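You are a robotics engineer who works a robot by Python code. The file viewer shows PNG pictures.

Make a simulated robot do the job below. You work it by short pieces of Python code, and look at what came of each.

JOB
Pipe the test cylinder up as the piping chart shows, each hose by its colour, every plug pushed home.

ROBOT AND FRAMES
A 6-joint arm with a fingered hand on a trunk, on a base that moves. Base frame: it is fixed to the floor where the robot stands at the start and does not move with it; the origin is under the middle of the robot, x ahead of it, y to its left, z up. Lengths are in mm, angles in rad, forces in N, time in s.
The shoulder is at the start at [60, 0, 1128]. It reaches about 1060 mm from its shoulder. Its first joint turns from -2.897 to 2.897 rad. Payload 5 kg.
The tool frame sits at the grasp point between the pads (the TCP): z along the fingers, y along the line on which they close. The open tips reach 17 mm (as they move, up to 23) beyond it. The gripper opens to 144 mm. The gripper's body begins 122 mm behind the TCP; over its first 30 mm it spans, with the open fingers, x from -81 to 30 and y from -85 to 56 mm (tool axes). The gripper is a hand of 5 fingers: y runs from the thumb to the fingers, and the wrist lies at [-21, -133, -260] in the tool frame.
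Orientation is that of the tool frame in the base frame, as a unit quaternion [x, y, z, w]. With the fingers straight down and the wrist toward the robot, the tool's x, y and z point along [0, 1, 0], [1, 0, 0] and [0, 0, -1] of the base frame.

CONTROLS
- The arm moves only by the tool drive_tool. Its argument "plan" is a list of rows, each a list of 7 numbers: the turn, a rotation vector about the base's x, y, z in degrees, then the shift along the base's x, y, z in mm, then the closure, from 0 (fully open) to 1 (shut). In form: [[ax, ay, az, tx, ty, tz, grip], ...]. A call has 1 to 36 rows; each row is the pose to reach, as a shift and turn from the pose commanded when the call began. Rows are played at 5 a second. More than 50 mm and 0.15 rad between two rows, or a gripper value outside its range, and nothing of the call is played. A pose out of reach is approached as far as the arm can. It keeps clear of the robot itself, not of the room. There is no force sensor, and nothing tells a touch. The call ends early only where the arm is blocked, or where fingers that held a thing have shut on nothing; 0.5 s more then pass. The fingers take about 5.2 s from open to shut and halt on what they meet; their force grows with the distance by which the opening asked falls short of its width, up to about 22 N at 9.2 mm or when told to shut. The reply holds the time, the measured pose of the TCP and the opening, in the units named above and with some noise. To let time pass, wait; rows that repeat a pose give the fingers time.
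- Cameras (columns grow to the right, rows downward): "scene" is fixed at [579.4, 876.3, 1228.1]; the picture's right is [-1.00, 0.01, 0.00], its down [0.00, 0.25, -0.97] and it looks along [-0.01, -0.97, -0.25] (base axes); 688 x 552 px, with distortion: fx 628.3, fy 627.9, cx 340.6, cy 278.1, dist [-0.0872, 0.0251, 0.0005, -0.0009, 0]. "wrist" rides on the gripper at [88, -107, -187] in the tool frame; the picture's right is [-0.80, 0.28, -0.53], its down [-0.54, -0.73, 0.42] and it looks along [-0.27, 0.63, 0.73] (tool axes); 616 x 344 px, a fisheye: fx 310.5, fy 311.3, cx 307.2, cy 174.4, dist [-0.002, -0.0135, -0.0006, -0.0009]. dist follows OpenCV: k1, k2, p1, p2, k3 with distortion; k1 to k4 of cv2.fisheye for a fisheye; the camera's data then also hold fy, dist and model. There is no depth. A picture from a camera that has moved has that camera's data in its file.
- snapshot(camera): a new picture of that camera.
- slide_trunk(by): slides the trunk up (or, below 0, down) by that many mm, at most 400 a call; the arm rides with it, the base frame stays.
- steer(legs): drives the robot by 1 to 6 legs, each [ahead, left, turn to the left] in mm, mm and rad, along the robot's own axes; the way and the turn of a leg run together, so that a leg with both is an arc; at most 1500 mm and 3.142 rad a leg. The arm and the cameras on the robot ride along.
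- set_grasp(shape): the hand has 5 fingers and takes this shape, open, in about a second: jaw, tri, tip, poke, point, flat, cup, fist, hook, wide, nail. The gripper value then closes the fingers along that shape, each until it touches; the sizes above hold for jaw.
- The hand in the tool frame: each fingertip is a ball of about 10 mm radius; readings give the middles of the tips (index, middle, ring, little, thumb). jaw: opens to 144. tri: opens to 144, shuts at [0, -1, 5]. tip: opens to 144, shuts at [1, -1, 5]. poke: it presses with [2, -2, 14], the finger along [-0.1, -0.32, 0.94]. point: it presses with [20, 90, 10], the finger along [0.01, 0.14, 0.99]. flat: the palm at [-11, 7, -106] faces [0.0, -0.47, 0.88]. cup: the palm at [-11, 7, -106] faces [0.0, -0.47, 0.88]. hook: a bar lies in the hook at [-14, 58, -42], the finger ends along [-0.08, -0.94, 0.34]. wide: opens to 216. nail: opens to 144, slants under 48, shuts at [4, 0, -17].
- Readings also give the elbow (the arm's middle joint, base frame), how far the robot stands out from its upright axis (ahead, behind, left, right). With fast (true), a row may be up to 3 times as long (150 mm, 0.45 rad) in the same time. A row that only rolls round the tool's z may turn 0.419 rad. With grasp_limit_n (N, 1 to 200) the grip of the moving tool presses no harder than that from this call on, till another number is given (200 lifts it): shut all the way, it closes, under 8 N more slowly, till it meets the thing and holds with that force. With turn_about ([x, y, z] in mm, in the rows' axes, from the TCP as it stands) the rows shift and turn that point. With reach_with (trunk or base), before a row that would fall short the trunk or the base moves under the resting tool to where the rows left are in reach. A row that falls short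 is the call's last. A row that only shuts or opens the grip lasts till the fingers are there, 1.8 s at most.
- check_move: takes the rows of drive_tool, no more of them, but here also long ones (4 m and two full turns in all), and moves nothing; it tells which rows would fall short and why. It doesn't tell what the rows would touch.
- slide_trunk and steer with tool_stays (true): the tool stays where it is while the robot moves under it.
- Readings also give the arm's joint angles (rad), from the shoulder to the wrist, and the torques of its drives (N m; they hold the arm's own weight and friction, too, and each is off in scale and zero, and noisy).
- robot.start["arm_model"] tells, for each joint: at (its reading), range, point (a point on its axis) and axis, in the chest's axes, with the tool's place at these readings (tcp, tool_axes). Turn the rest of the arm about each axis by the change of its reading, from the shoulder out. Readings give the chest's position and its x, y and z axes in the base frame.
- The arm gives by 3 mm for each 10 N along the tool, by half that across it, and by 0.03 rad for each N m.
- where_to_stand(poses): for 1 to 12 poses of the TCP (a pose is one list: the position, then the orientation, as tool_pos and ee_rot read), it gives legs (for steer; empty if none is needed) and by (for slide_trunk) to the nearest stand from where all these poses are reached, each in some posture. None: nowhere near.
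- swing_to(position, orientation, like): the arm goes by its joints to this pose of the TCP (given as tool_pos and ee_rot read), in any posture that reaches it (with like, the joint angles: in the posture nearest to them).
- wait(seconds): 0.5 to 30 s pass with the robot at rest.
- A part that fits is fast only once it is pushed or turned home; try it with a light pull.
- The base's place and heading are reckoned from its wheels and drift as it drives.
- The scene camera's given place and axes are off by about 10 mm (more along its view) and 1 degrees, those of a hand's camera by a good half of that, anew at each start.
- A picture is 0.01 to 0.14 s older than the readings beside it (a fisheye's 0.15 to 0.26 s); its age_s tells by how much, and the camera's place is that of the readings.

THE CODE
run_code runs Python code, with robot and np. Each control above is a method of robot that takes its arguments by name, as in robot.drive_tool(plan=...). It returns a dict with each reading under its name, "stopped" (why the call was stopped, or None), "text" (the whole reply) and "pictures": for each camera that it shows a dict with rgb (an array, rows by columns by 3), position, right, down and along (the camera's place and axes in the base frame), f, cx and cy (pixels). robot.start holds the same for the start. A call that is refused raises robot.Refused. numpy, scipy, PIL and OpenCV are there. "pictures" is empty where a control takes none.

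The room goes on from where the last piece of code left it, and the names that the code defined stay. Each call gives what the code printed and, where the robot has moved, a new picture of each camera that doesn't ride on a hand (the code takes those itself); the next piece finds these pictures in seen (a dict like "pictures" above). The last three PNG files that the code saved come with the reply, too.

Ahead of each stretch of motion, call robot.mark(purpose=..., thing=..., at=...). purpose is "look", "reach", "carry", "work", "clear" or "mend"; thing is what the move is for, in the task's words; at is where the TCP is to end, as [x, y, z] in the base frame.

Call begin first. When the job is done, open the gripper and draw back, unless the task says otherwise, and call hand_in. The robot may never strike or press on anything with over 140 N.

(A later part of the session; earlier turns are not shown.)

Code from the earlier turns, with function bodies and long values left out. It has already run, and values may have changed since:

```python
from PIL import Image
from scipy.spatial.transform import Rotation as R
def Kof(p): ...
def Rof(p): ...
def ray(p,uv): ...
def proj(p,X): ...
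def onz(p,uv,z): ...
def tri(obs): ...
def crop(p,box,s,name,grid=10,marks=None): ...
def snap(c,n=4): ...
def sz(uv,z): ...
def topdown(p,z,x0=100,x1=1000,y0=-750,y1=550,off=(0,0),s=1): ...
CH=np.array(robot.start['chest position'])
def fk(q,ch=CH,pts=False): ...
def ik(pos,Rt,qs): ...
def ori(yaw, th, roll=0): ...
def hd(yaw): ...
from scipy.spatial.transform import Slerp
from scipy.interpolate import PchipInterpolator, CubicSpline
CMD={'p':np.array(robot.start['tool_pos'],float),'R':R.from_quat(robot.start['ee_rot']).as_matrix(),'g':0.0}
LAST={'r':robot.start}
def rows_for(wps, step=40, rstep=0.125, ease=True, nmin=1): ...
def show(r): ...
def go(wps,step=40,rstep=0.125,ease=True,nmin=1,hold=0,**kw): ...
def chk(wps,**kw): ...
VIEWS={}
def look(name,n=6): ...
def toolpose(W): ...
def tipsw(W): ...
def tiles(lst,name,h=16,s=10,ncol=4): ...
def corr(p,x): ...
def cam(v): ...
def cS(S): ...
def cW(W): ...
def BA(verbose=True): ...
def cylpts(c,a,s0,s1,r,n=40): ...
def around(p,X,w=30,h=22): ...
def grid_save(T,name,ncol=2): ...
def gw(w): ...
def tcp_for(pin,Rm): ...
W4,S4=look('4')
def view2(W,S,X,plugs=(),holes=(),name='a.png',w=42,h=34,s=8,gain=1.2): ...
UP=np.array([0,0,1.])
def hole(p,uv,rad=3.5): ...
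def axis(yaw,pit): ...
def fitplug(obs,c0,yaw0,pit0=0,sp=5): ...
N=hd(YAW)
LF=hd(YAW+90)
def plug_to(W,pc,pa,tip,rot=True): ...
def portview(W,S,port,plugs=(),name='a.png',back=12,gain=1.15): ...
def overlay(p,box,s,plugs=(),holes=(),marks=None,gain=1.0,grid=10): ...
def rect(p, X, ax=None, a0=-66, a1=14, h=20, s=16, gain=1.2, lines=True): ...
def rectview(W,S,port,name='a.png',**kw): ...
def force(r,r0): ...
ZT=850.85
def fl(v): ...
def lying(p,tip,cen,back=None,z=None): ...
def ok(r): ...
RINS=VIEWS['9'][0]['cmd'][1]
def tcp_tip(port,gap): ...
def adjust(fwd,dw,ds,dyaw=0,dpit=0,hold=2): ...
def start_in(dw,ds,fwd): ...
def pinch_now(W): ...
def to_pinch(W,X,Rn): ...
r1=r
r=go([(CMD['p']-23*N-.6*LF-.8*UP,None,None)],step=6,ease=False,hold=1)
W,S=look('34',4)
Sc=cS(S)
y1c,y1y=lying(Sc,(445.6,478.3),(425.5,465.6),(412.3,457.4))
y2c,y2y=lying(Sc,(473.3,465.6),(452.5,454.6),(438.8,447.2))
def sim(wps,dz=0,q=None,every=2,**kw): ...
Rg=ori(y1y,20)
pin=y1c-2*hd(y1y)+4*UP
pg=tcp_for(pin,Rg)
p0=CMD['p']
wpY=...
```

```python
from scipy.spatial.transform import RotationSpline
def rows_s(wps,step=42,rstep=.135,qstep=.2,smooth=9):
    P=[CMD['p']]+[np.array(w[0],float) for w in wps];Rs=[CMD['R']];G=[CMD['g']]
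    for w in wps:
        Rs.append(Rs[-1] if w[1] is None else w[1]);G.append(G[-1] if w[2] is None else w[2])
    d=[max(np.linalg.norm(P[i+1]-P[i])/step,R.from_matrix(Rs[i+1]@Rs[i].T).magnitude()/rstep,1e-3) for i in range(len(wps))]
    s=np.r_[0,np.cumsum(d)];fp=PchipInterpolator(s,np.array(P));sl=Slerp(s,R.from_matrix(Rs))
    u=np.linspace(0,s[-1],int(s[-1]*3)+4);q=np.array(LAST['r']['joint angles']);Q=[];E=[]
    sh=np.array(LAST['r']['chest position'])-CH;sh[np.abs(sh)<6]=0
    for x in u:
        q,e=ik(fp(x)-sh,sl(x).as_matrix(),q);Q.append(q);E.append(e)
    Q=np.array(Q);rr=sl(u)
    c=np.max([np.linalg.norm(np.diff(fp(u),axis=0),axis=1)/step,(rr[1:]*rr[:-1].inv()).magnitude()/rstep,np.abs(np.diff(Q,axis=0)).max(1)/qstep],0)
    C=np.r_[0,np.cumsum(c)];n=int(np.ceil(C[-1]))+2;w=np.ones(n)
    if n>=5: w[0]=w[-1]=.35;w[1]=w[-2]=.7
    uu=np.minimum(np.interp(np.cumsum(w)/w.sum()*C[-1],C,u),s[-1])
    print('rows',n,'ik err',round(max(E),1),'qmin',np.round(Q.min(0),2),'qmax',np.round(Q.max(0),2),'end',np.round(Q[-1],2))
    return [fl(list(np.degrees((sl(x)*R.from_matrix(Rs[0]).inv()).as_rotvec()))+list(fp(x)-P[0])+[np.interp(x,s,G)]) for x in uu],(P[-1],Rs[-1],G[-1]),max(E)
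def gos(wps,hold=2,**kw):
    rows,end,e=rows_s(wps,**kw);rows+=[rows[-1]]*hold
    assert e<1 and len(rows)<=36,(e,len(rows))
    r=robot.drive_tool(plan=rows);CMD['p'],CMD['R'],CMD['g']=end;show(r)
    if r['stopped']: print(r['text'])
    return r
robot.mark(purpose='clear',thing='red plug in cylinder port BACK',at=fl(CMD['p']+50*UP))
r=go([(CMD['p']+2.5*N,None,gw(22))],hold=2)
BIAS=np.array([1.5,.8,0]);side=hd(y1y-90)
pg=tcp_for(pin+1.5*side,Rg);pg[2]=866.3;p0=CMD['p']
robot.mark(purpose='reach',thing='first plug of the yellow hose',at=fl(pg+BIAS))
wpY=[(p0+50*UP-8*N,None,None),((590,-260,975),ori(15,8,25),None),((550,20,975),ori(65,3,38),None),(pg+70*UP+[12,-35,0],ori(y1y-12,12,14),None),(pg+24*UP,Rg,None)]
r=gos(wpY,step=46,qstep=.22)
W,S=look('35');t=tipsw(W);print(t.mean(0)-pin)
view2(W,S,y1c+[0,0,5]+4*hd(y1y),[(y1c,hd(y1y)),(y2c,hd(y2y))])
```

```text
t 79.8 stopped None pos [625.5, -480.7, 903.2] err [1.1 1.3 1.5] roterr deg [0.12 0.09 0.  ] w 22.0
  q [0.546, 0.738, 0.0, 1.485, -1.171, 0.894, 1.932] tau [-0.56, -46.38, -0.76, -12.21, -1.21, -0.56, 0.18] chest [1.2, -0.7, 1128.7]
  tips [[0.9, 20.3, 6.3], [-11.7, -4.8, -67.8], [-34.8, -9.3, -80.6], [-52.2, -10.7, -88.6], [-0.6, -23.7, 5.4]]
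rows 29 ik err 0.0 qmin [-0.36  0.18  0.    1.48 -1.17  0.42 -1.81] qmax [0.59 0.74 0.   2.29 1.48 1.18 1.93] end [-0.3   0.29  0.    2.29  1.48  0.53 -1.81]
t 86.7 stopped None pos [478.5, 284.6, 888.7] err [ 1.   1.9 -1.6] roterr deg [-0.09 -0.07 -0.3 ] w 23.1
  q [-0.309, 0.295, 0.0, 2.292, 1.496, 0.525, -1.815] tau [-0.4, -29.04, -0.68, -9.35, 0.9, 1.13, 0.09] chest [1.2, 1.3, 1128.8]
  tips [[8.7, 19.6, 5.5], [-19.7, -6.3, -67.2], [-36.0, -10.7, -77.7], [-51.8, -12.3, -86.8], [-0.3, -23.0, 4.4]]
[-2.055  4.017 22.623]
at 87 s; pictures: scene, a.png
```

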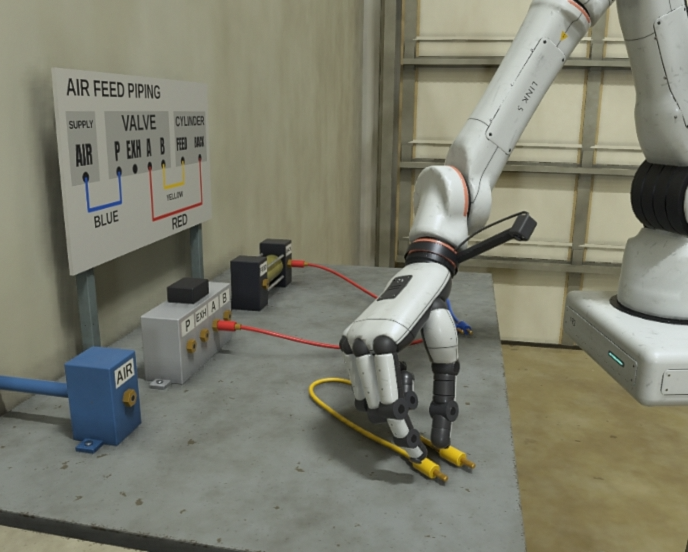

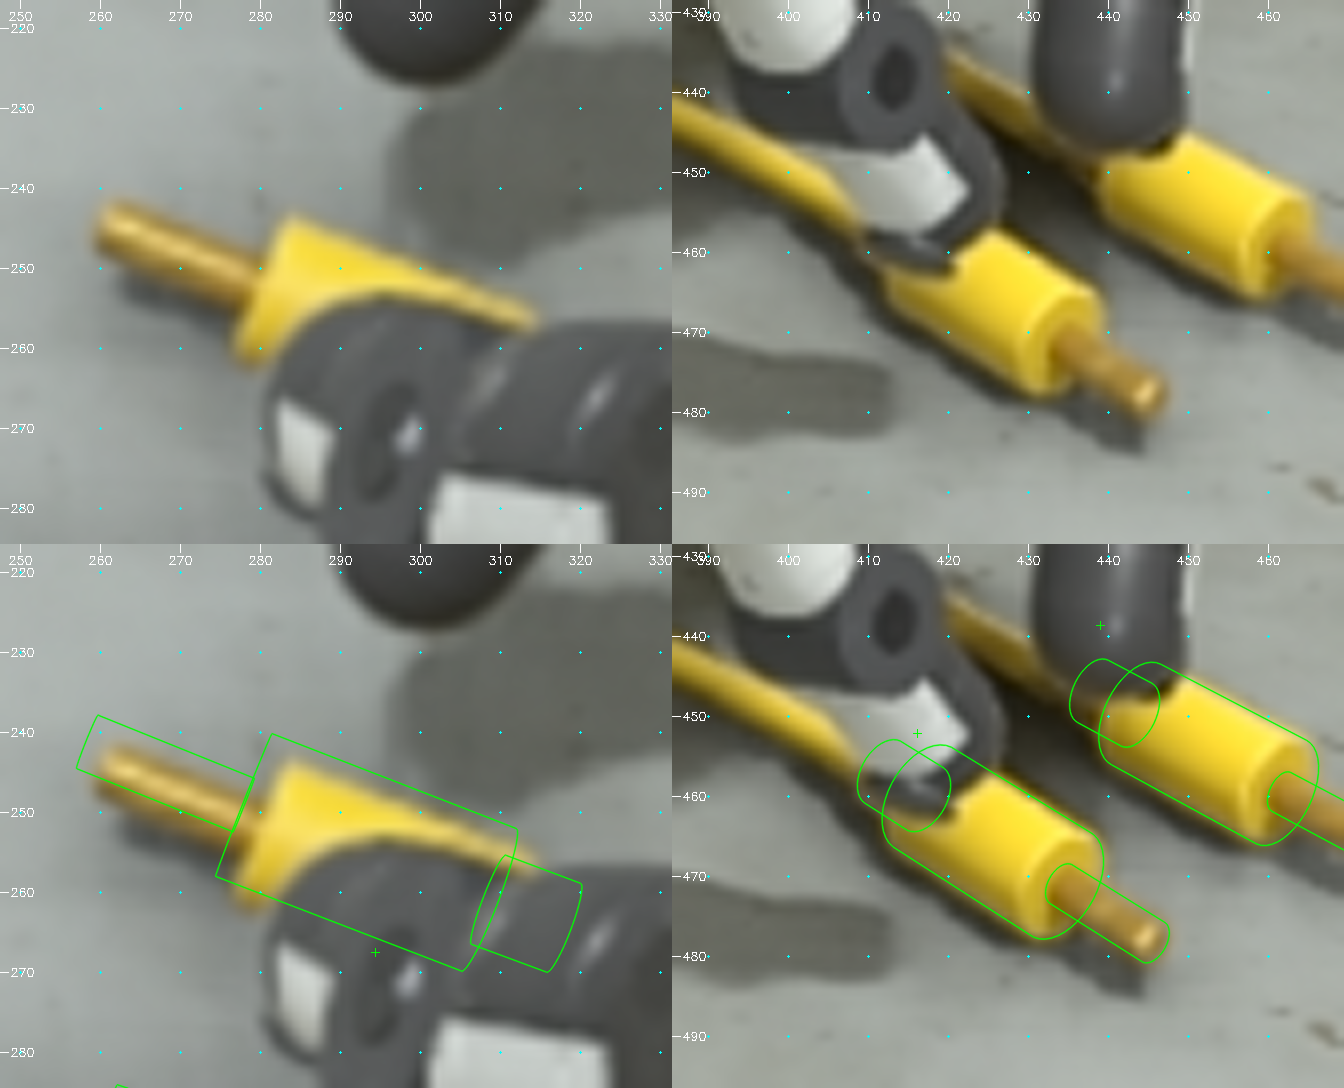

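```python
T=onz(cW(W),(260.3,244.6),ZT+8);F=onz(cW(W),(280.2,252.7),ZT+8);print(T,F,np.degrees(np.arctan2(*(T-F)[[1,0]])))
c=F-13.8*hd(y1y);print(c-y1c)
pin=c-2*hd(y1y)+4*UP
pg=to_pinch(W,pin+1.2*side,Rg);pg[2]=866.0;print(pg-CMD['p'])
robot.mark(purpose='mend',thing='line up the index finger over the first plug of the yellow hose',at=fl(pg+BIAS+20*UP))
r=go([(CMD['p'],None,gw(46))])
robot.mark(purpose='reach',thing='first plug of the yellow hose',at=fl(pg+BIAS))
r=go([(pg+20*UP,None,gw(22.5))],ease=False,nmin=5,hold=3)
if ok(r):
    r=go([(pg,None,None)],step=7,ease=False,hold=1)
W,S=look('36',3);t=tipsw(W);print(t-pin)
view2(W,S,y1c+[0,0,5]+4*hd(y1y),[(y1c,hd(y1y)),(y2c,hd(y2y))])
```

```text
[456.606 307.909 858.85 ] [466.691 293.435 858.85 ] 124.86891478481476
[-0.156 -3.721  0.   ]
[  0.115  -4.978 -24.3  ]
t 87.8 stopped None pos [478.4, 284.6, 888.7] err [ 0.9  1.9 -1.6] roterr deg [-0.09 -0.07 -0.3 ] w 52.3
  q [-0.309, 0.295, 0.0, 2.292, 1.496, 0.525, -1.815] tau [-0.37, -29.6, -0.66, -9.71, 0.87, 1.06, 0.08] chest [1.2, 1.3, 1128.8]
  tips [[9.3, 32.8, 5.7], [-20.3, -5.6, -66.8], [-36.5, -10.0, -78.2], [-51.8, -12.3, -86.8], [-0.2, -34.3, 3.8]]
t 90.2 stopped None pos [478.9, 279.4, 885.3] err [ 1.3  1.7 -0.7] roterr deg [-0.09 -0.07 -0.3 ] w 36.7
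  q [-0.295, 0.298, 0.0, 2.299, 1.503, 0.536, -1.841] tau [-0.31, -29.75, -1.0, -9.48, 0.81, 1.09, 0.12] chest [1.2, 1.3, 1128.8]
  tips [[10.3, 26.9, 6.0], [-19.7, -6.8, -67.5], [-36.5, -10.0, -78.2], [-52.0, -11.5, -87.8], [-0.7, -20.6, 4.2]]
[[ 18.494  23.877  20.315]
 [-14.233 -12.251  18.259]]
at 92 s; pictures: scene, a.png
```

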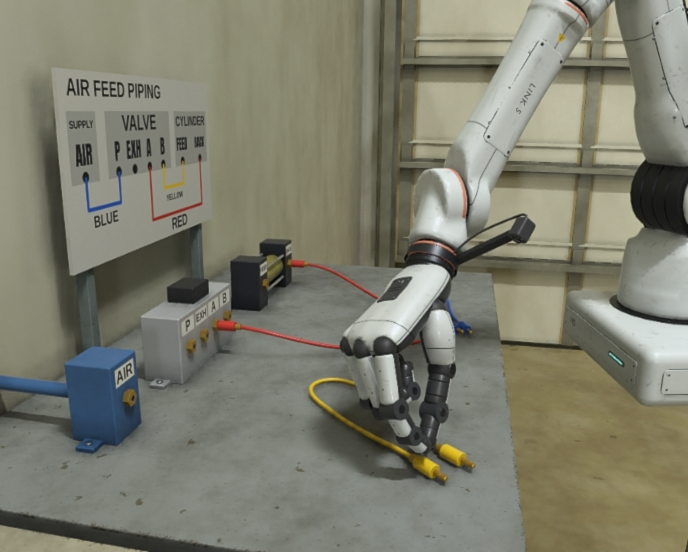

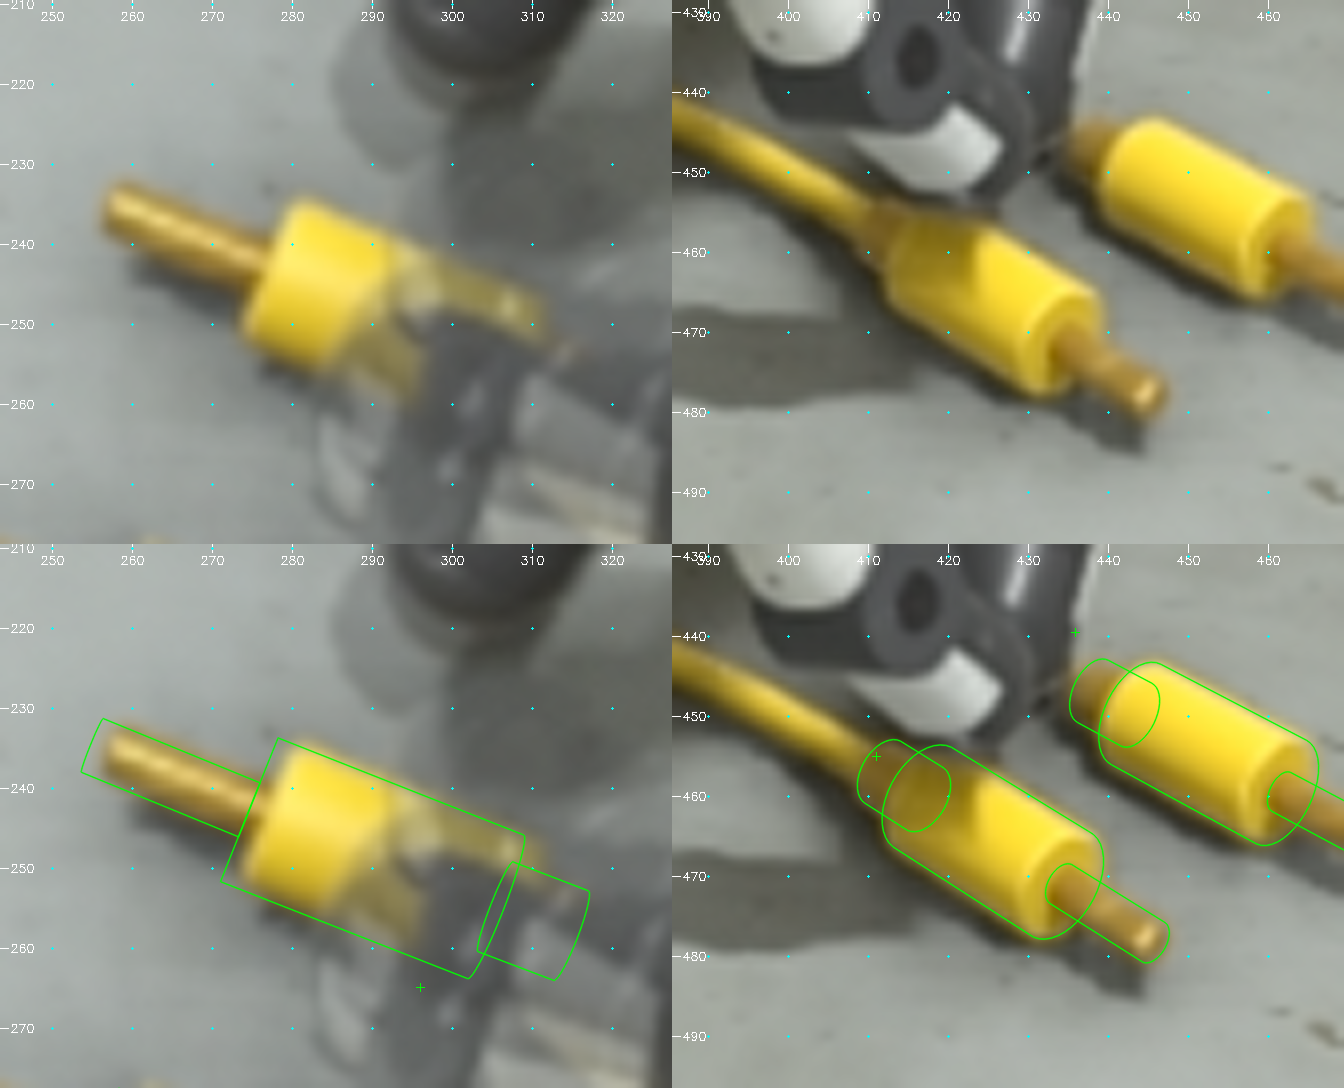

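```python
r=go([(CMD['p'],None,gw(26))],hold=1)
W,S=look('37',1);t=tipsw(W);print(t-pin)
view2(W,S,y1c+[0,0,15]+4*hd(y1y),[(y1c,hd(y1y)),(y2c,hd(y2y))])
```

```text
t 92.8 stopped None pos [479.0, 279.4, 885.3] err [ 1.4  1.7 -0.7] roterr deg [-0.09 -0.07 -0.3 ] w 34.7
  q [-0.295, 0.298, 0.0, 2.299, 1.503, 0.536, -1.841] tau [-0.24, -29.65, -0.73, -9.29, 0.86, 1.06, 0.14] chest [1.2, 1.3, 1128.8]
  tips [[5.4, 28.5, 6.0], [-21.3, -9.4, -72.3], [-38.2, -10.2, -78.5], [-53.2, -11.7, -88.3], [-0.1, -24.2, 3.3]]
[[ 22.54   21.009  18.649]
 [-17.235 -14.096  19.309]]
at 94 s; pictures: scene, a.png
```

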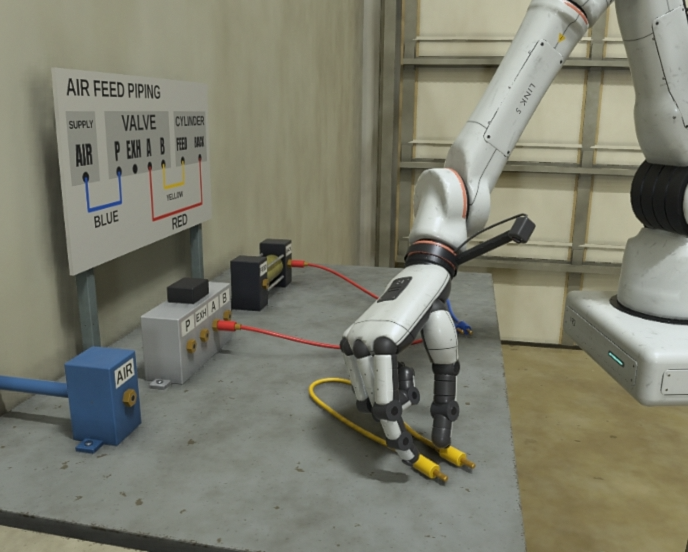

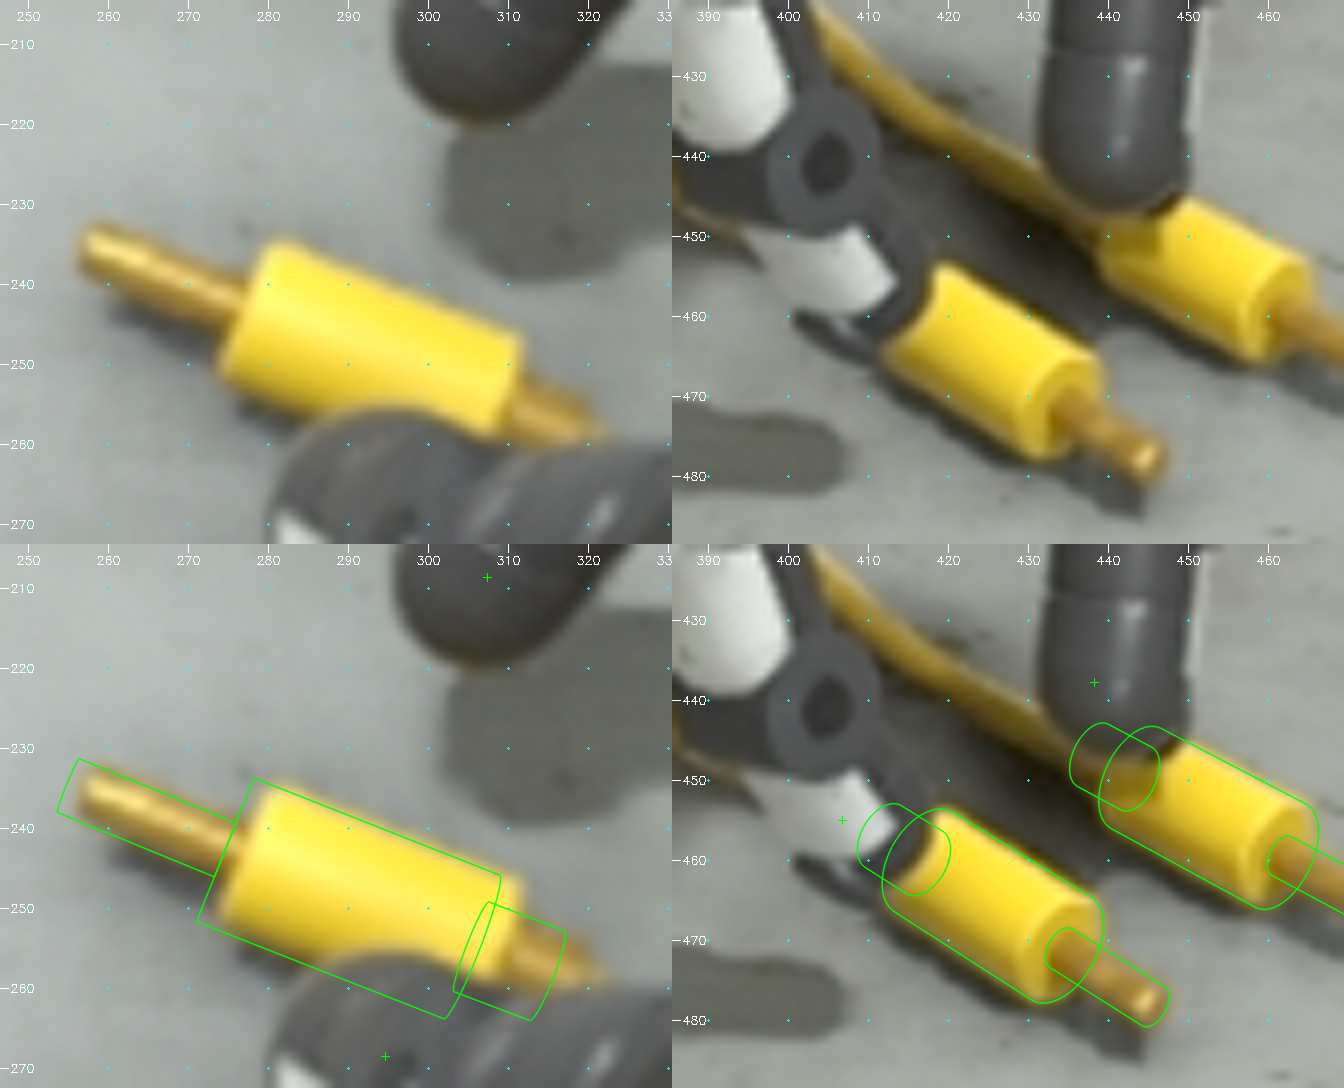

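```python
r=robot.wait(seconds=.5);show(r)
W,S=look('37',3)
grid_save([crop(VIEWS[k][1],(325,315,475,490),4,None,0) for k in('35','37')],'a.png')
grid_save([crop(p['rgb']*1.3,(250,70,480,330),3,None,0) for p in (W,W4)],'b.png')
```

```text
t 96.3 stopped None pos [478.9, 279.4, 885.3] err [ 1.3  1.7 -0.7] roterr deg [-0.09 -0.07 -0.3 ] w 34.7
  q [-0.295, 0.298, 0.0, 2.299, 1.503, 0.536, -1.841] tau [-0.31, -29.64, -0.93, -9.48, 0.86, 1.08, 0.14] chest [1.2, 1.3, 1128.8]
  tips [[8.6, 28.6, 6.7], [-22.9, -9.2, -70.6], [-39.6, -10.0, -77.6], [-53.7, -11.8, -87.2], [-0.1, -24.2, 3.3]]
at 99 s; pictures: scene, a.png, b.png
```

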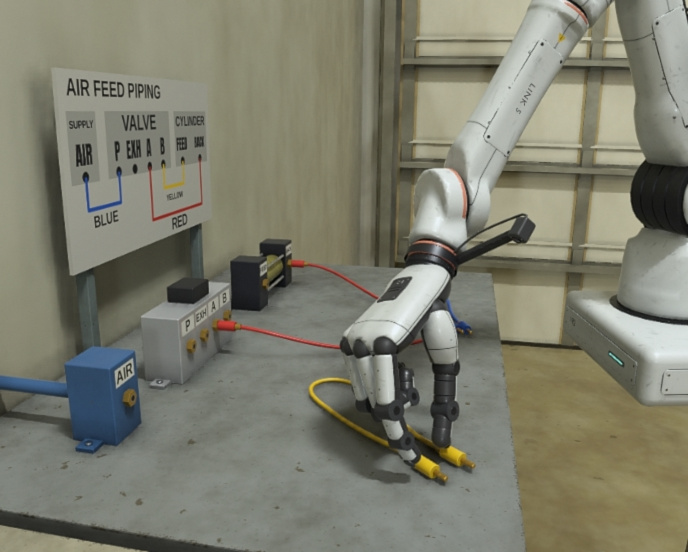

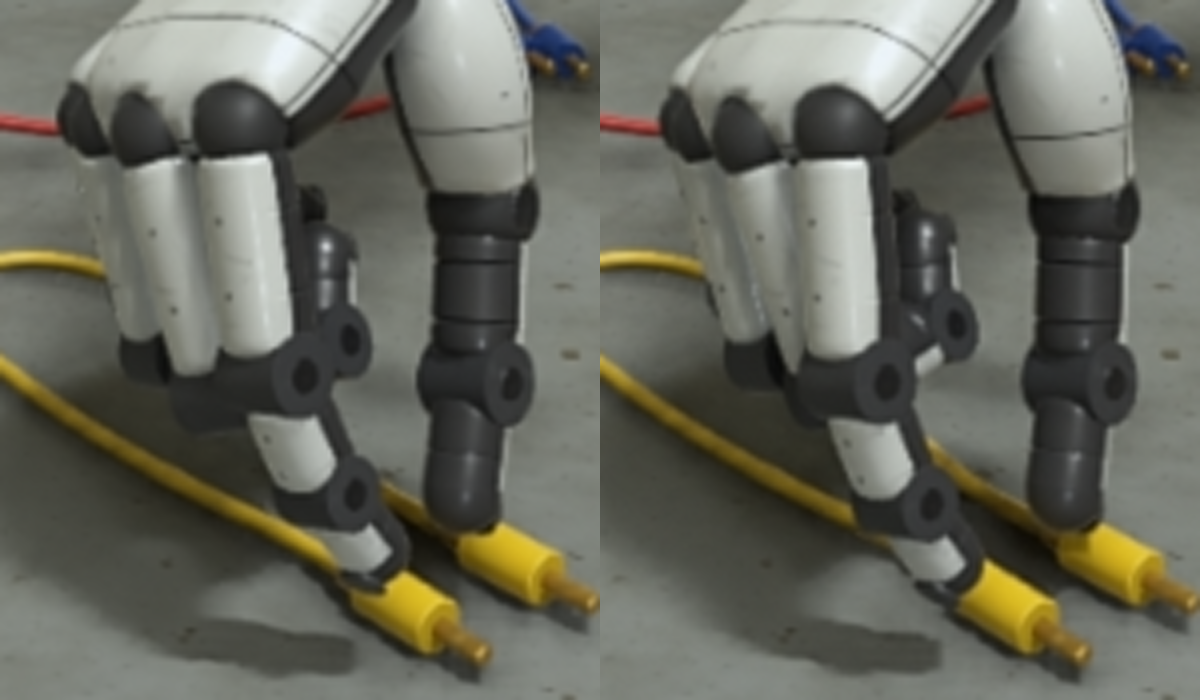

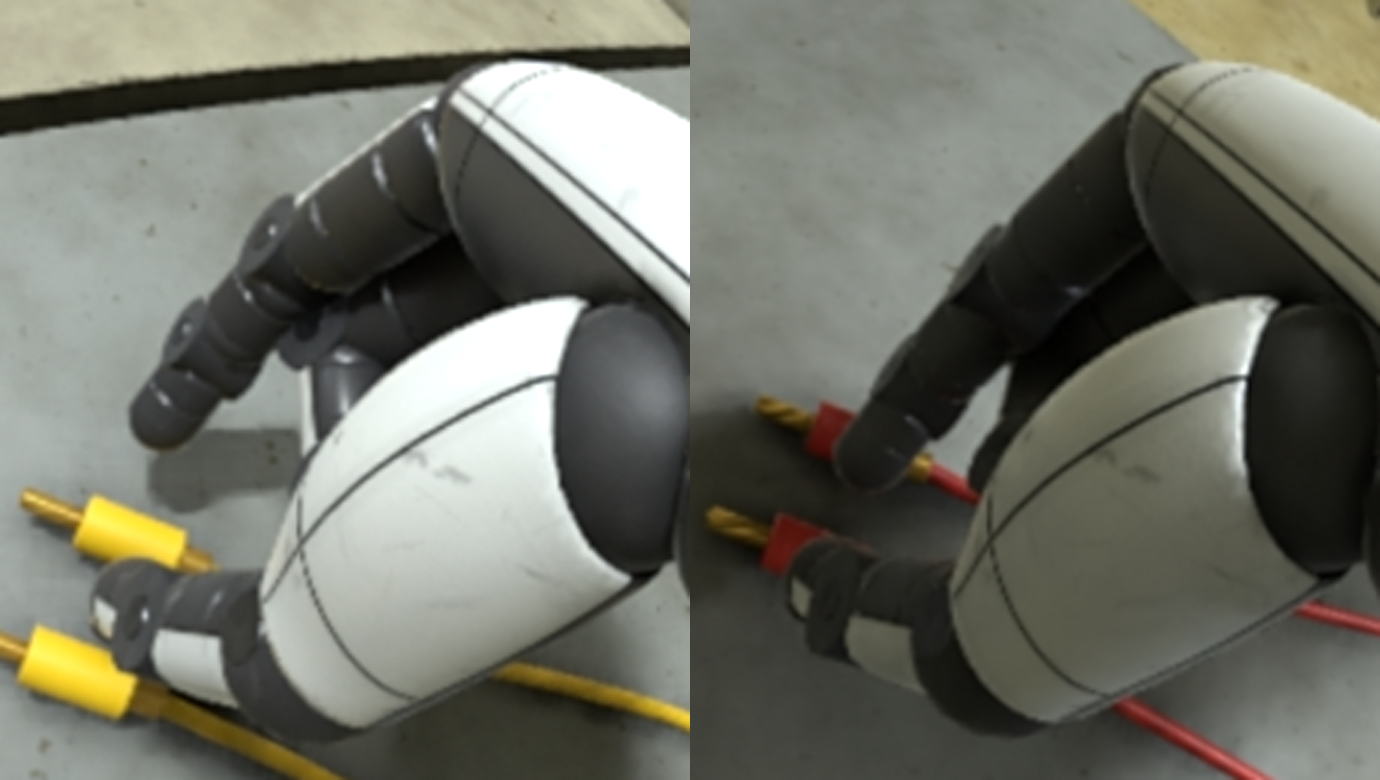

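```python
robot.mark(purpose='mend',thing='free the index finger over the first plug of the yellow hose',at=fl(CMD['p']+BIAS+15*UP))
r=go([(CMD['p']+15*UP,None,gw(75))],ease=False,nmin=4,hold=6)
if abs(r['fingertips'][0][0]-1)>3.5:
    r=robot.set_grasp(shape='tip');CMD['g']=0.;show(r)
```

```text
t 101.6 stopped None pos [478.4, 277.1, 901.0] err [ 0.8 -0.6  0. ] roterr deg [-0.09 -0.07 -0.3 ] w 78.1
  q [-0.293, 0.26, 0.0, 2.3, 1.426, 0.534, -1.756] tau [-0.44, -28.91, -0.7, -9.96, 0.89, 0.9, 0.12] chest [1.2, 1.3, 1128.8]
  tips [[4.5, 49.5, 6.3], [-21.7, -6.0, -68.1], [-37.8, -9.1, -77.7], [-53.7, -11.8, -87.2], [-0.6, -48.8, 3.6]]
at 102 s; pictures: scene
```

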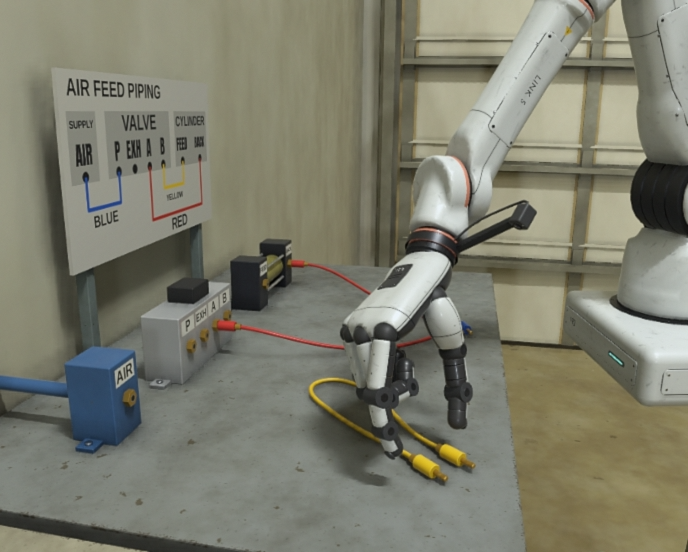

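```python
r=robot.set_grasp(shape='tip');CMD['g']=0.;show(r)
```

```text
t 102.5 stopped None pos [478.4, 277.2, 901.0] err [ 0.8 -0.5  0. ] roterr deg [-0.09 -0.07 -0.3 ] w 138.2
  q [-0.293, 0.26, 0.0, 2.3, 1.426, 0.534, -1.756] tau [-0.57, -28.92, -0.89, -9.87, 0.86, 0.92, 0.11] chest [1.2, 1.3, 1128.8]
  tips [[2.0, 80.5, 4.5], [-21.7, -6.0, -68.1], [-37.8, -9.1, -77.7], [-53.7, -11.8, -87.2], [-0.7, -80.7, 4.8]]
at 102 s; pictures: scene
```

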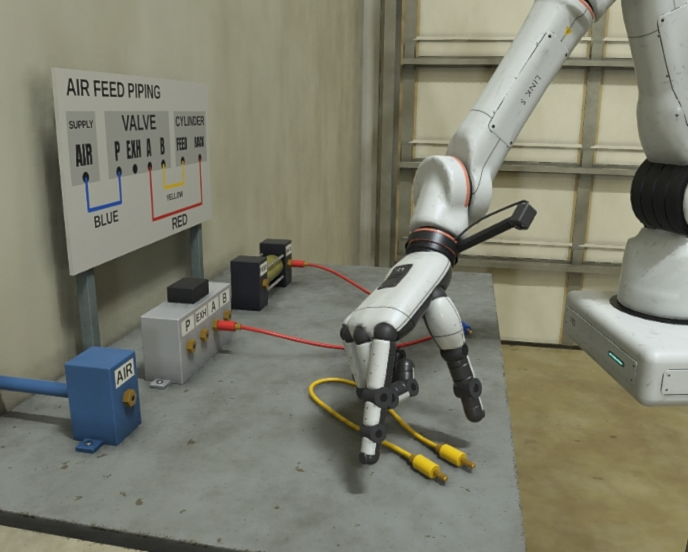

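```python
robot.mark(purpose='reach',thing='first plug of the yellow hose',at=fl(pg+BIAS))
r=go([(pg+26*UP,None,gw(23))],ease=False,nmin=21,hold=3)
W,S=look('38',1);t=tipsw(W);print(t-pin)
view2(W,S,y1c+[0,0,15]+4*hd(y1y),[(y1c,hd(y1y)),(y2c,hd(y2y))])
```

```text
t 127.3 stopped None pos [478.2, 278.4, 892.9] err [0.6 0.7 0.9] roterr deg [-0.09 -0.07 -0.3 ] w 26.9
  q [-0.295, 0.281, 0.0, 2.3, 1.471, 0.534, -1.806] tau [-0.67, -29.08, -0.65, -9.77, 0.88, 1.02, 0.12] chest [1.2, 1.3, 1128.8]
  tips [[5.5, 14.7, 2.6], [-18.8, -3.6, -84.1], [-36.9, -5.8, -92.0], [-54.4, -8.2, -100.1], [1.4, -4.5, -1.2]]
[[11.02  11.253 29.478]
 [-1.798 -3.941 31.654]]
at 127 s; pictures: scene, a.png
```

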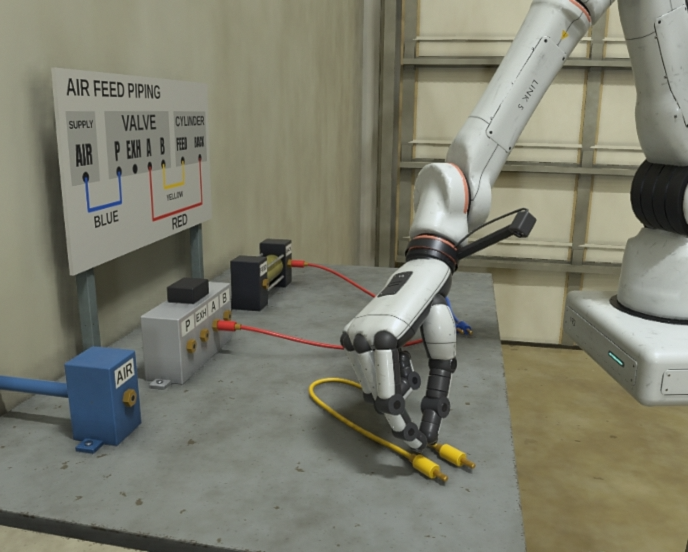

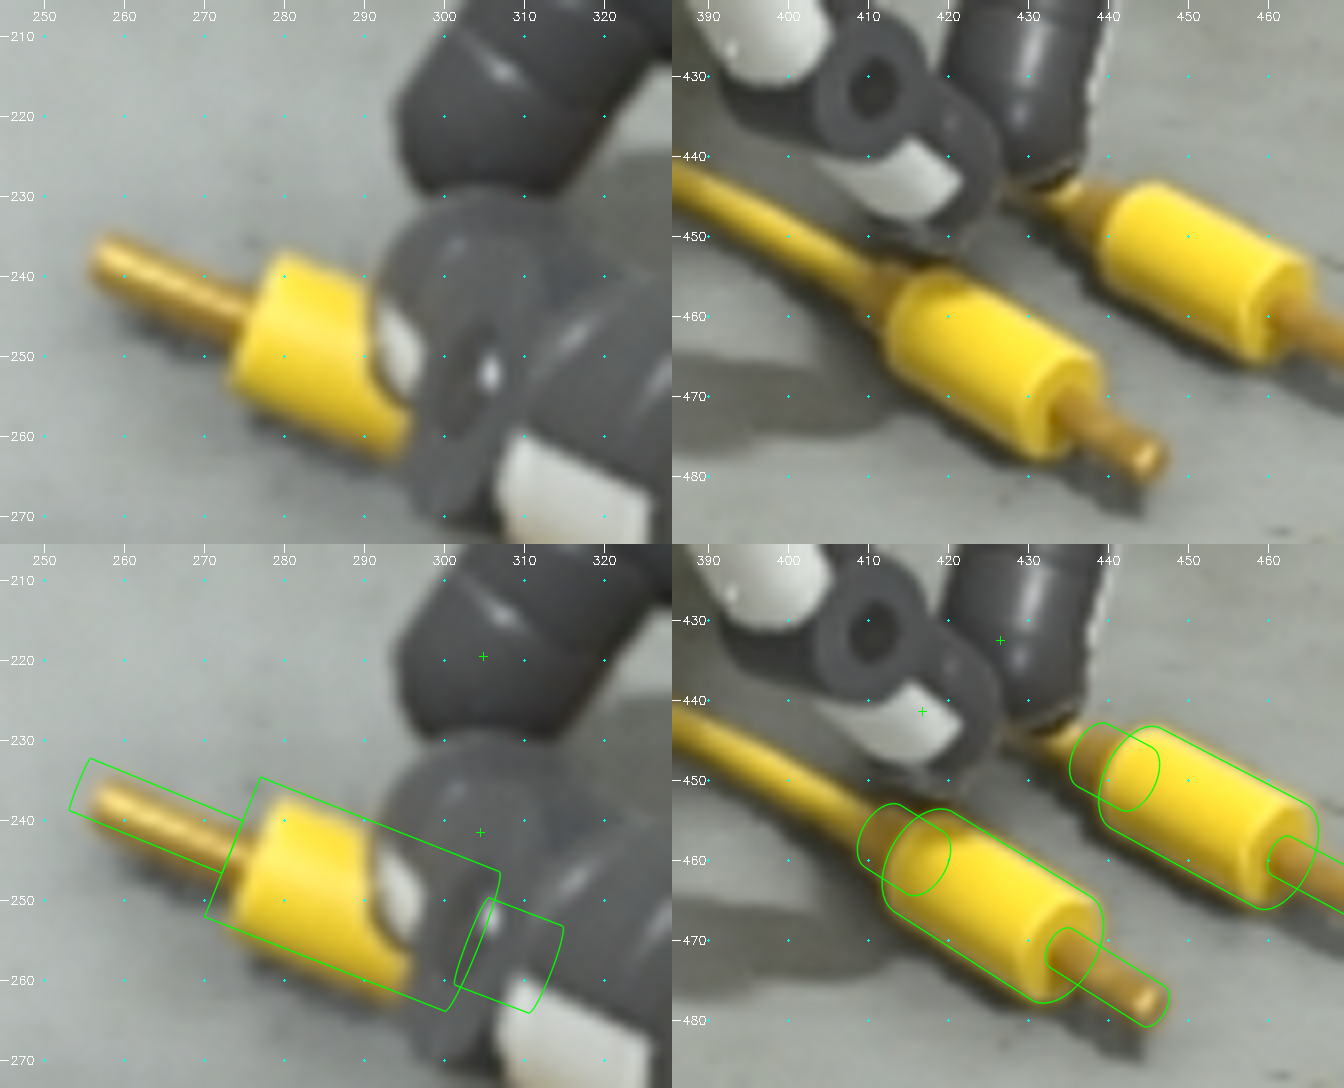

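```python
robot.mark(purpose='mend',thing='free the index finger over the first plug of the yellow hose',at=fl(CMD['p']+BIAS))
r=go([(CMD['p'],None,gw(45))])
```

```text
t 128.6 stopped None pos [478.2, 278.4, 892.9] err [0.6 0.7 0.9] roterr deg [-0.09 -0.07 -0.3 ] w 48.3
  q [-0.295, 0.281, 0.0, 2.3, 1.471, 0.534, -1.806] tau [-0.47, -29.72, -0.75, -9.54, 0.91, 1.01, 0.08] chest [1.2, 1.3, 1128.8]
  tips [[6.6, 36.1, 6.8], [-20.4, -8.5, -69.9], [-36.0, -9.9, -78.5], [-52.1, -11.7, -88.3], [0.4, -34.4, 5.2]]
at 129 s; pictures: scene
```

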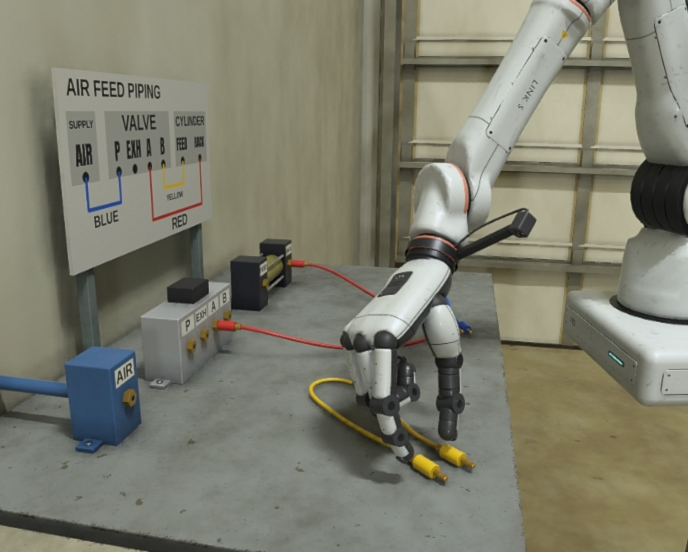

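```python
robot.mark(purpose='reach',thing='first plug of the yellow hose',at=fl(pg+BIAS))
r=go([(pg+12.5*side+20*UP,None,None),(pg+12.5*side+2*UP,None,None)],step=7,ease=False)
r=go([(pg+.7*UP,None,gw(14))],ease=False,nmin=6,hold=2)
W,S=look('39',1);t=tipsw(W);print(t-pin)
view2(W,S,y1c+[0,0,8]+4*hd(y1y),[(y1c,hd(y1y)),(y2c,hd(y2y))])
```

```text
t 130.0 stopped None pos [486.5, 285.6, 868.8] err [-1.4  0.7  0.8] roterr deg [-0.09 -0.07 -0.3 ] w 48.3
  q [-0.305, 0.363, 0.0, 2.265, 1.573, 0.534, -1.909] tau [-0.56, -31.5, -1.01, -8.7, 0.75, 1.07, 0.06] chest [1.3, 1.3, 1128.9]
  tips [[6.6, 36.1, 6.8], [-20.4, -8.5, -69.9], [-36.3, -10.2, -79.4], [-52.1, -11.7, -88.3], [0.4, -34.4, 5.2]]
t 132.2 stopped None pos [477.9, 278.1, 866.1] err [ 0.3  0.4 -0.6] roterr deg [-0.09 -0.07 -0.3 ] w 27.4
  q [-0.295, 0.351, 0.0, 2.299, 1.602, 0.543, -1.957] tau [-0.58, -30.18, -0.55, -8.21, 0.6, 1.16, 0.14] chest [1.3, 1.3, 1128.7]
  tips [[2.4, 24.0, 5.0], [-14.9, -5.4, -76.8], [-36.2, -9.0, -87.2], [-51.8, -9.8, -94.7], [0.8, -14.3, 2.1]]
[[ 19.552  14.544  -0.632]
 [-10.46   -9.381   1.545]]
at 132 s; pictures: scene, a.png
```

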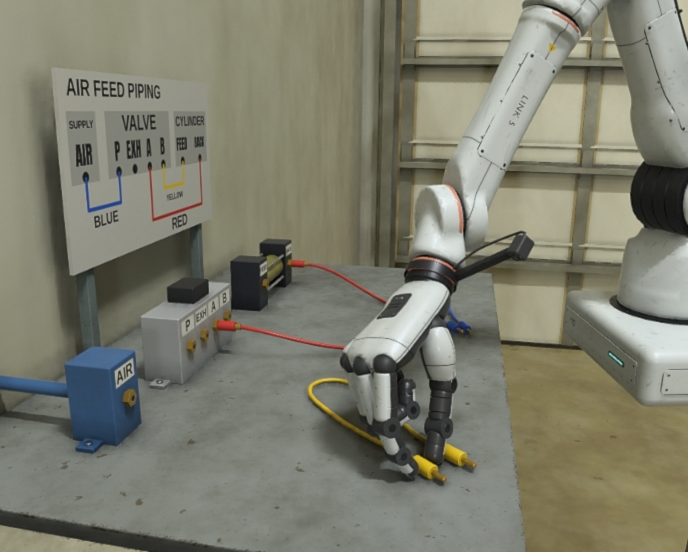

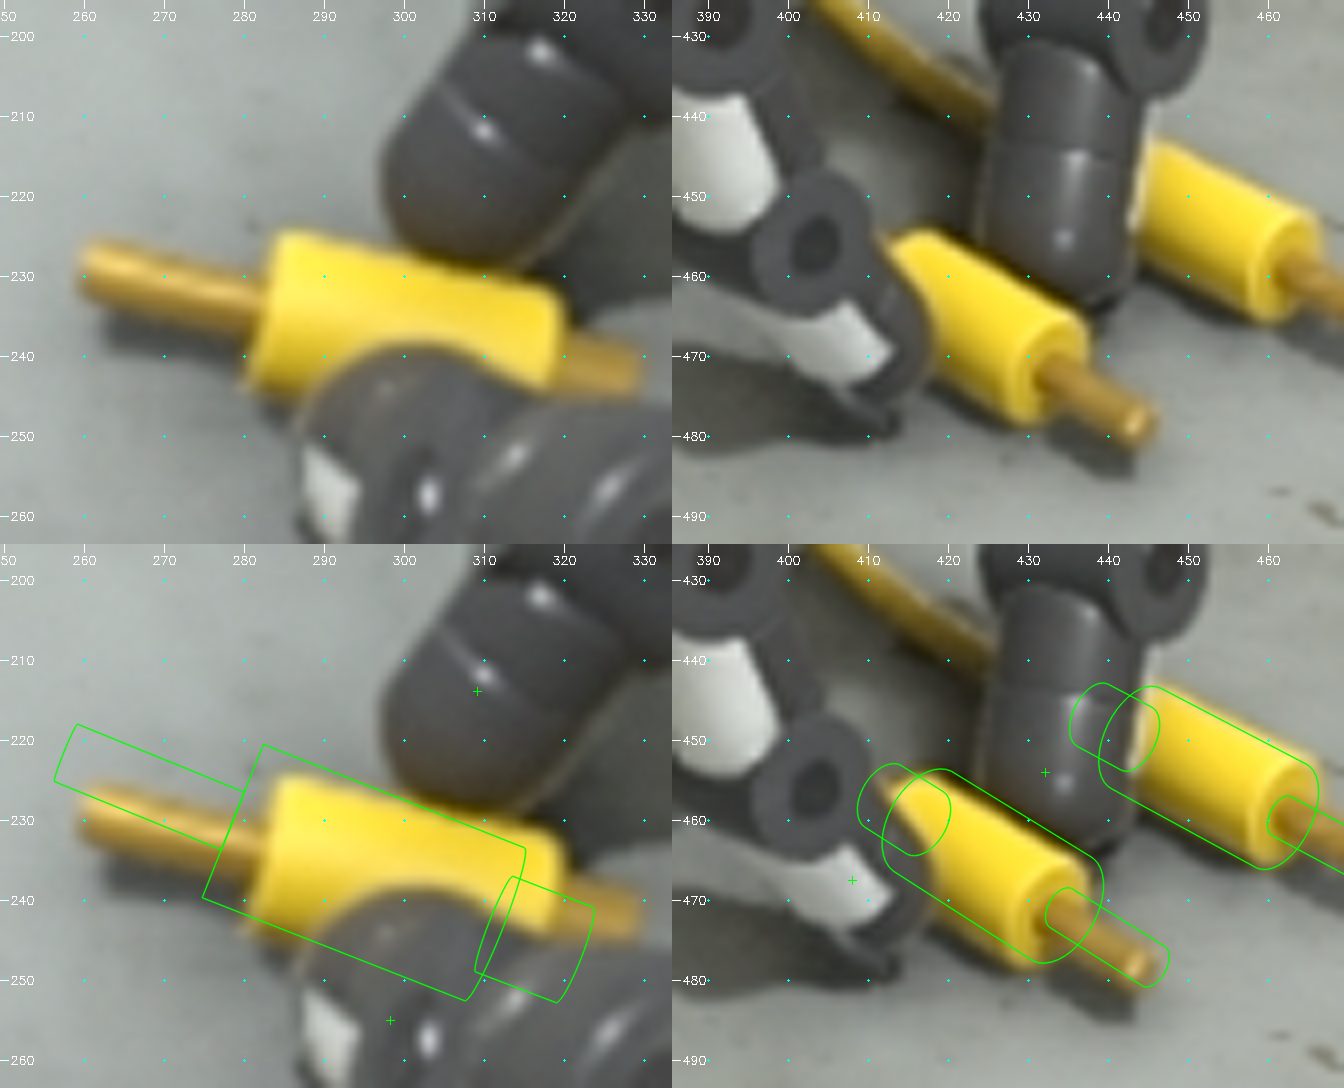

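```python
r=go([(CMD['p'],None,1.0)],hold=2)
W,S=look('40',2);t=tipsw(W);print(t-pin)
view2(W,S,y1c+[0,0,8]+4*hd(y1y),[(y1c,hd(y1y)),(y2c,hd(y2y))])
```

```text
t 133.4 stopped None pos [477.9, 279.3, 867.3] err [0.3 1.6 0.6] roterr deg [-0.09 -0.07 -0.3 ] w 16.8
  q [-0.295, 0.349, 0.0, 2.299, 1.599, 0.543, -1.951] tau [-0.45, -29.0, -0.79, -8.21, 0.64, 0.91, 0.01] chest [1.1, 1.2, 1128.9]
  tips [[0.9, 18.3, 5.3], [-12.6, -3.1, -79.5], [-34.3, -6.9, -89.8], [-52.4, -9.4, -98.5], [-0.3, -11.4, 3.3]]
[[15.622 11.414 -0.225]
 [-7.722 -7.038  1.243]]
at 133 s; pictures: scene, a.png
```

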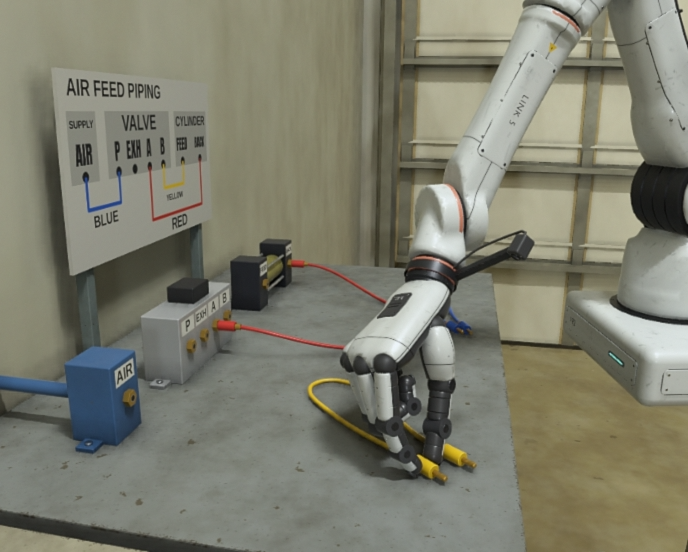

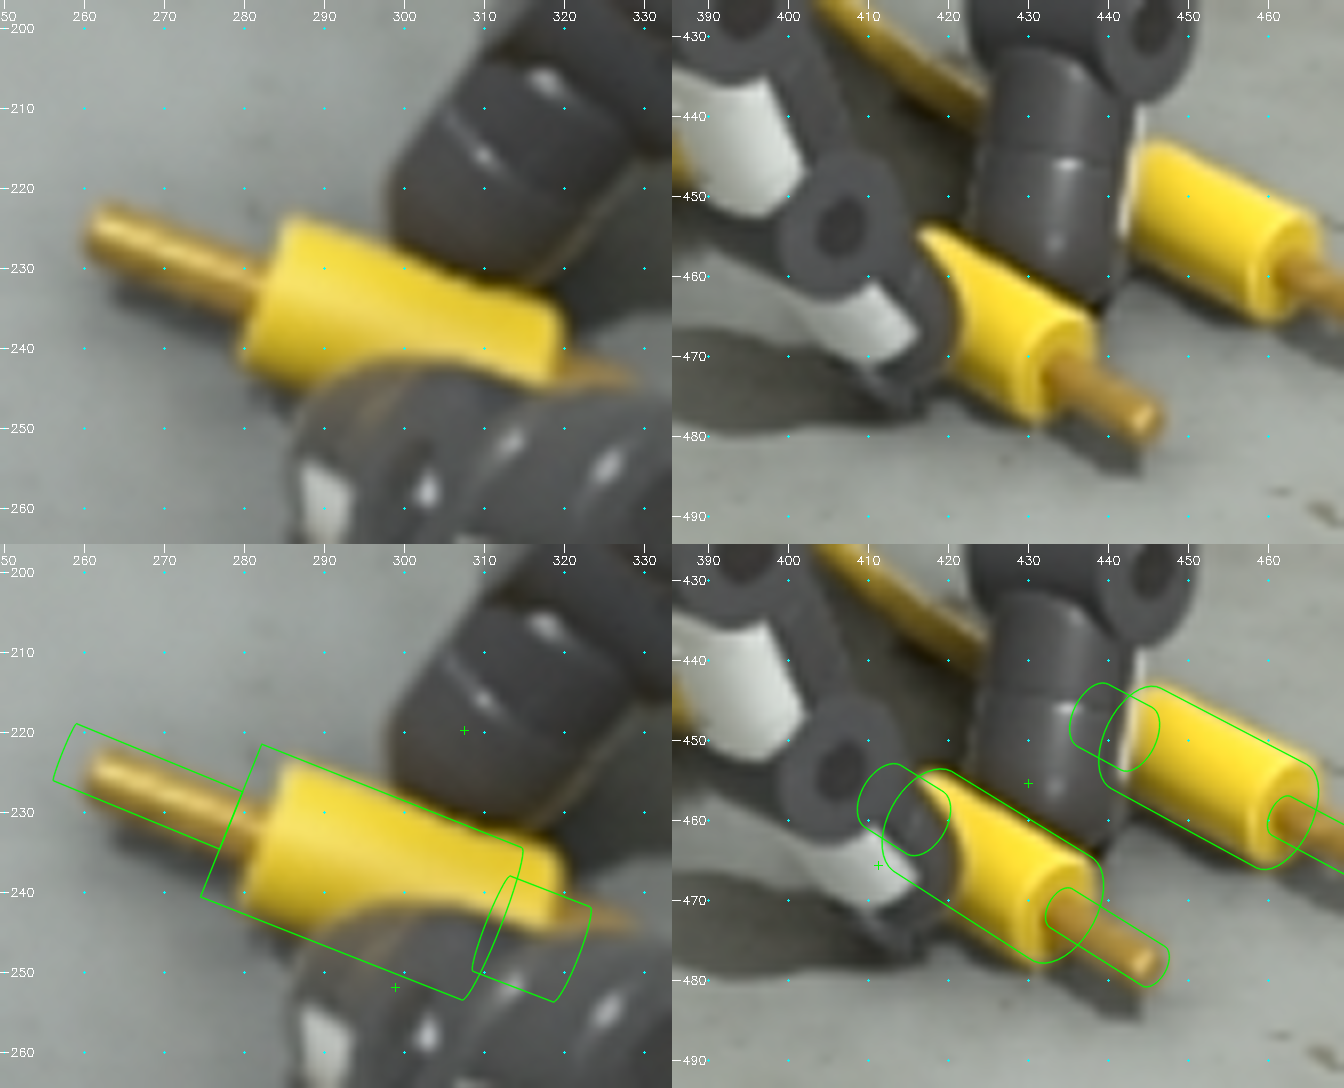

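```python
robot.mark(purpose='carry',thing='first plug of the yellow hose to cylinder port FEED',at=fl(tcp_tip('feed',-12)+BIAS))
r=go([(CMD['p']+22*UP,None,None)],step=8,ease=False)
ft=np.array(r['fingertips']);gap=ft[0,1]-ft[4,1];print(gap)
if gap>26 and not r['stopped']:
    p1=tcp_tip('feed',12)+((ft[0,1]+ft[4,1])/2+1.2)*LF
    r=gos([((497,250,990),ori(108,12,20),None),((560,100,1075),ori(55,5,36),None),((610,-140,1030),ori(5,12,16),None),(p1-28*N+12*UP+8*LF,RINS,None),(p1,RINS,None)],step=38)
W,S=look('41',2);M=rectview(W,S,'feed',a0=-72,a1=12,s=15,gain=1.2)
```

```text
t 134.5 stopped None pos [477.6, 278.3, 888.1] err [-0.   0.6 -0.6] roterr deg [-0.14 -0.17 -0.31] w 15.1
  q [-0.293, 0.29, 0.0, 2.304, 1.496, 0.534, -1.834] tau [-0.53, -28.79, -0.9, -9.79, 0.8, 1.2, 0.17] chest [1.2, 1.3, 1128.8]
  tips [[0.2, 16.9, 4.4], [-12.0, -3.0, -78.4], [-34.8, -8.1, -89.0], [-52.0, -9.5, -96.8], [-0.3, -11.4, 3.3]]
28.299999999999997
rows 30 ik err 0.0 qmin [-0.37  0.14  0.    1.71 -1.26  0.47 -1.83] qmax [0.27 0.57 0.   2.3  1.48 1.37 2.16] end [ 0.27  0.57  0.    1.76 -1.24  0.91  2.14]
t 141.5 stopped None pos [653.0, -299.6, 910.2] err [-0.2  0.3 -0. ] roterr deg [-0.08  0.11  0.13] w 12.4
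  q [0.271, 0.567, 0.0, 1.761, -1.246, 0.909, 2.136] tau [-0.19, -41.2, -0.8, -11.5, -1.11, -0.1, 0.08] chest [-0.1, 0.3, 1128.2]
  tips [[1.9, 17.4, 5.5], [-11.8, -3.7, -83.3], [-36.4, -6.3, -92.6], [-52.9, -8.2, -99.5], [0.0, -11.3, 3.0]]
up dirs (N,LF,UP): [array([-0.  , -0.88,  0.47]), array([-0.  , -0.28,  0.96])]
at 142 s; pictures: scene, a.png
```

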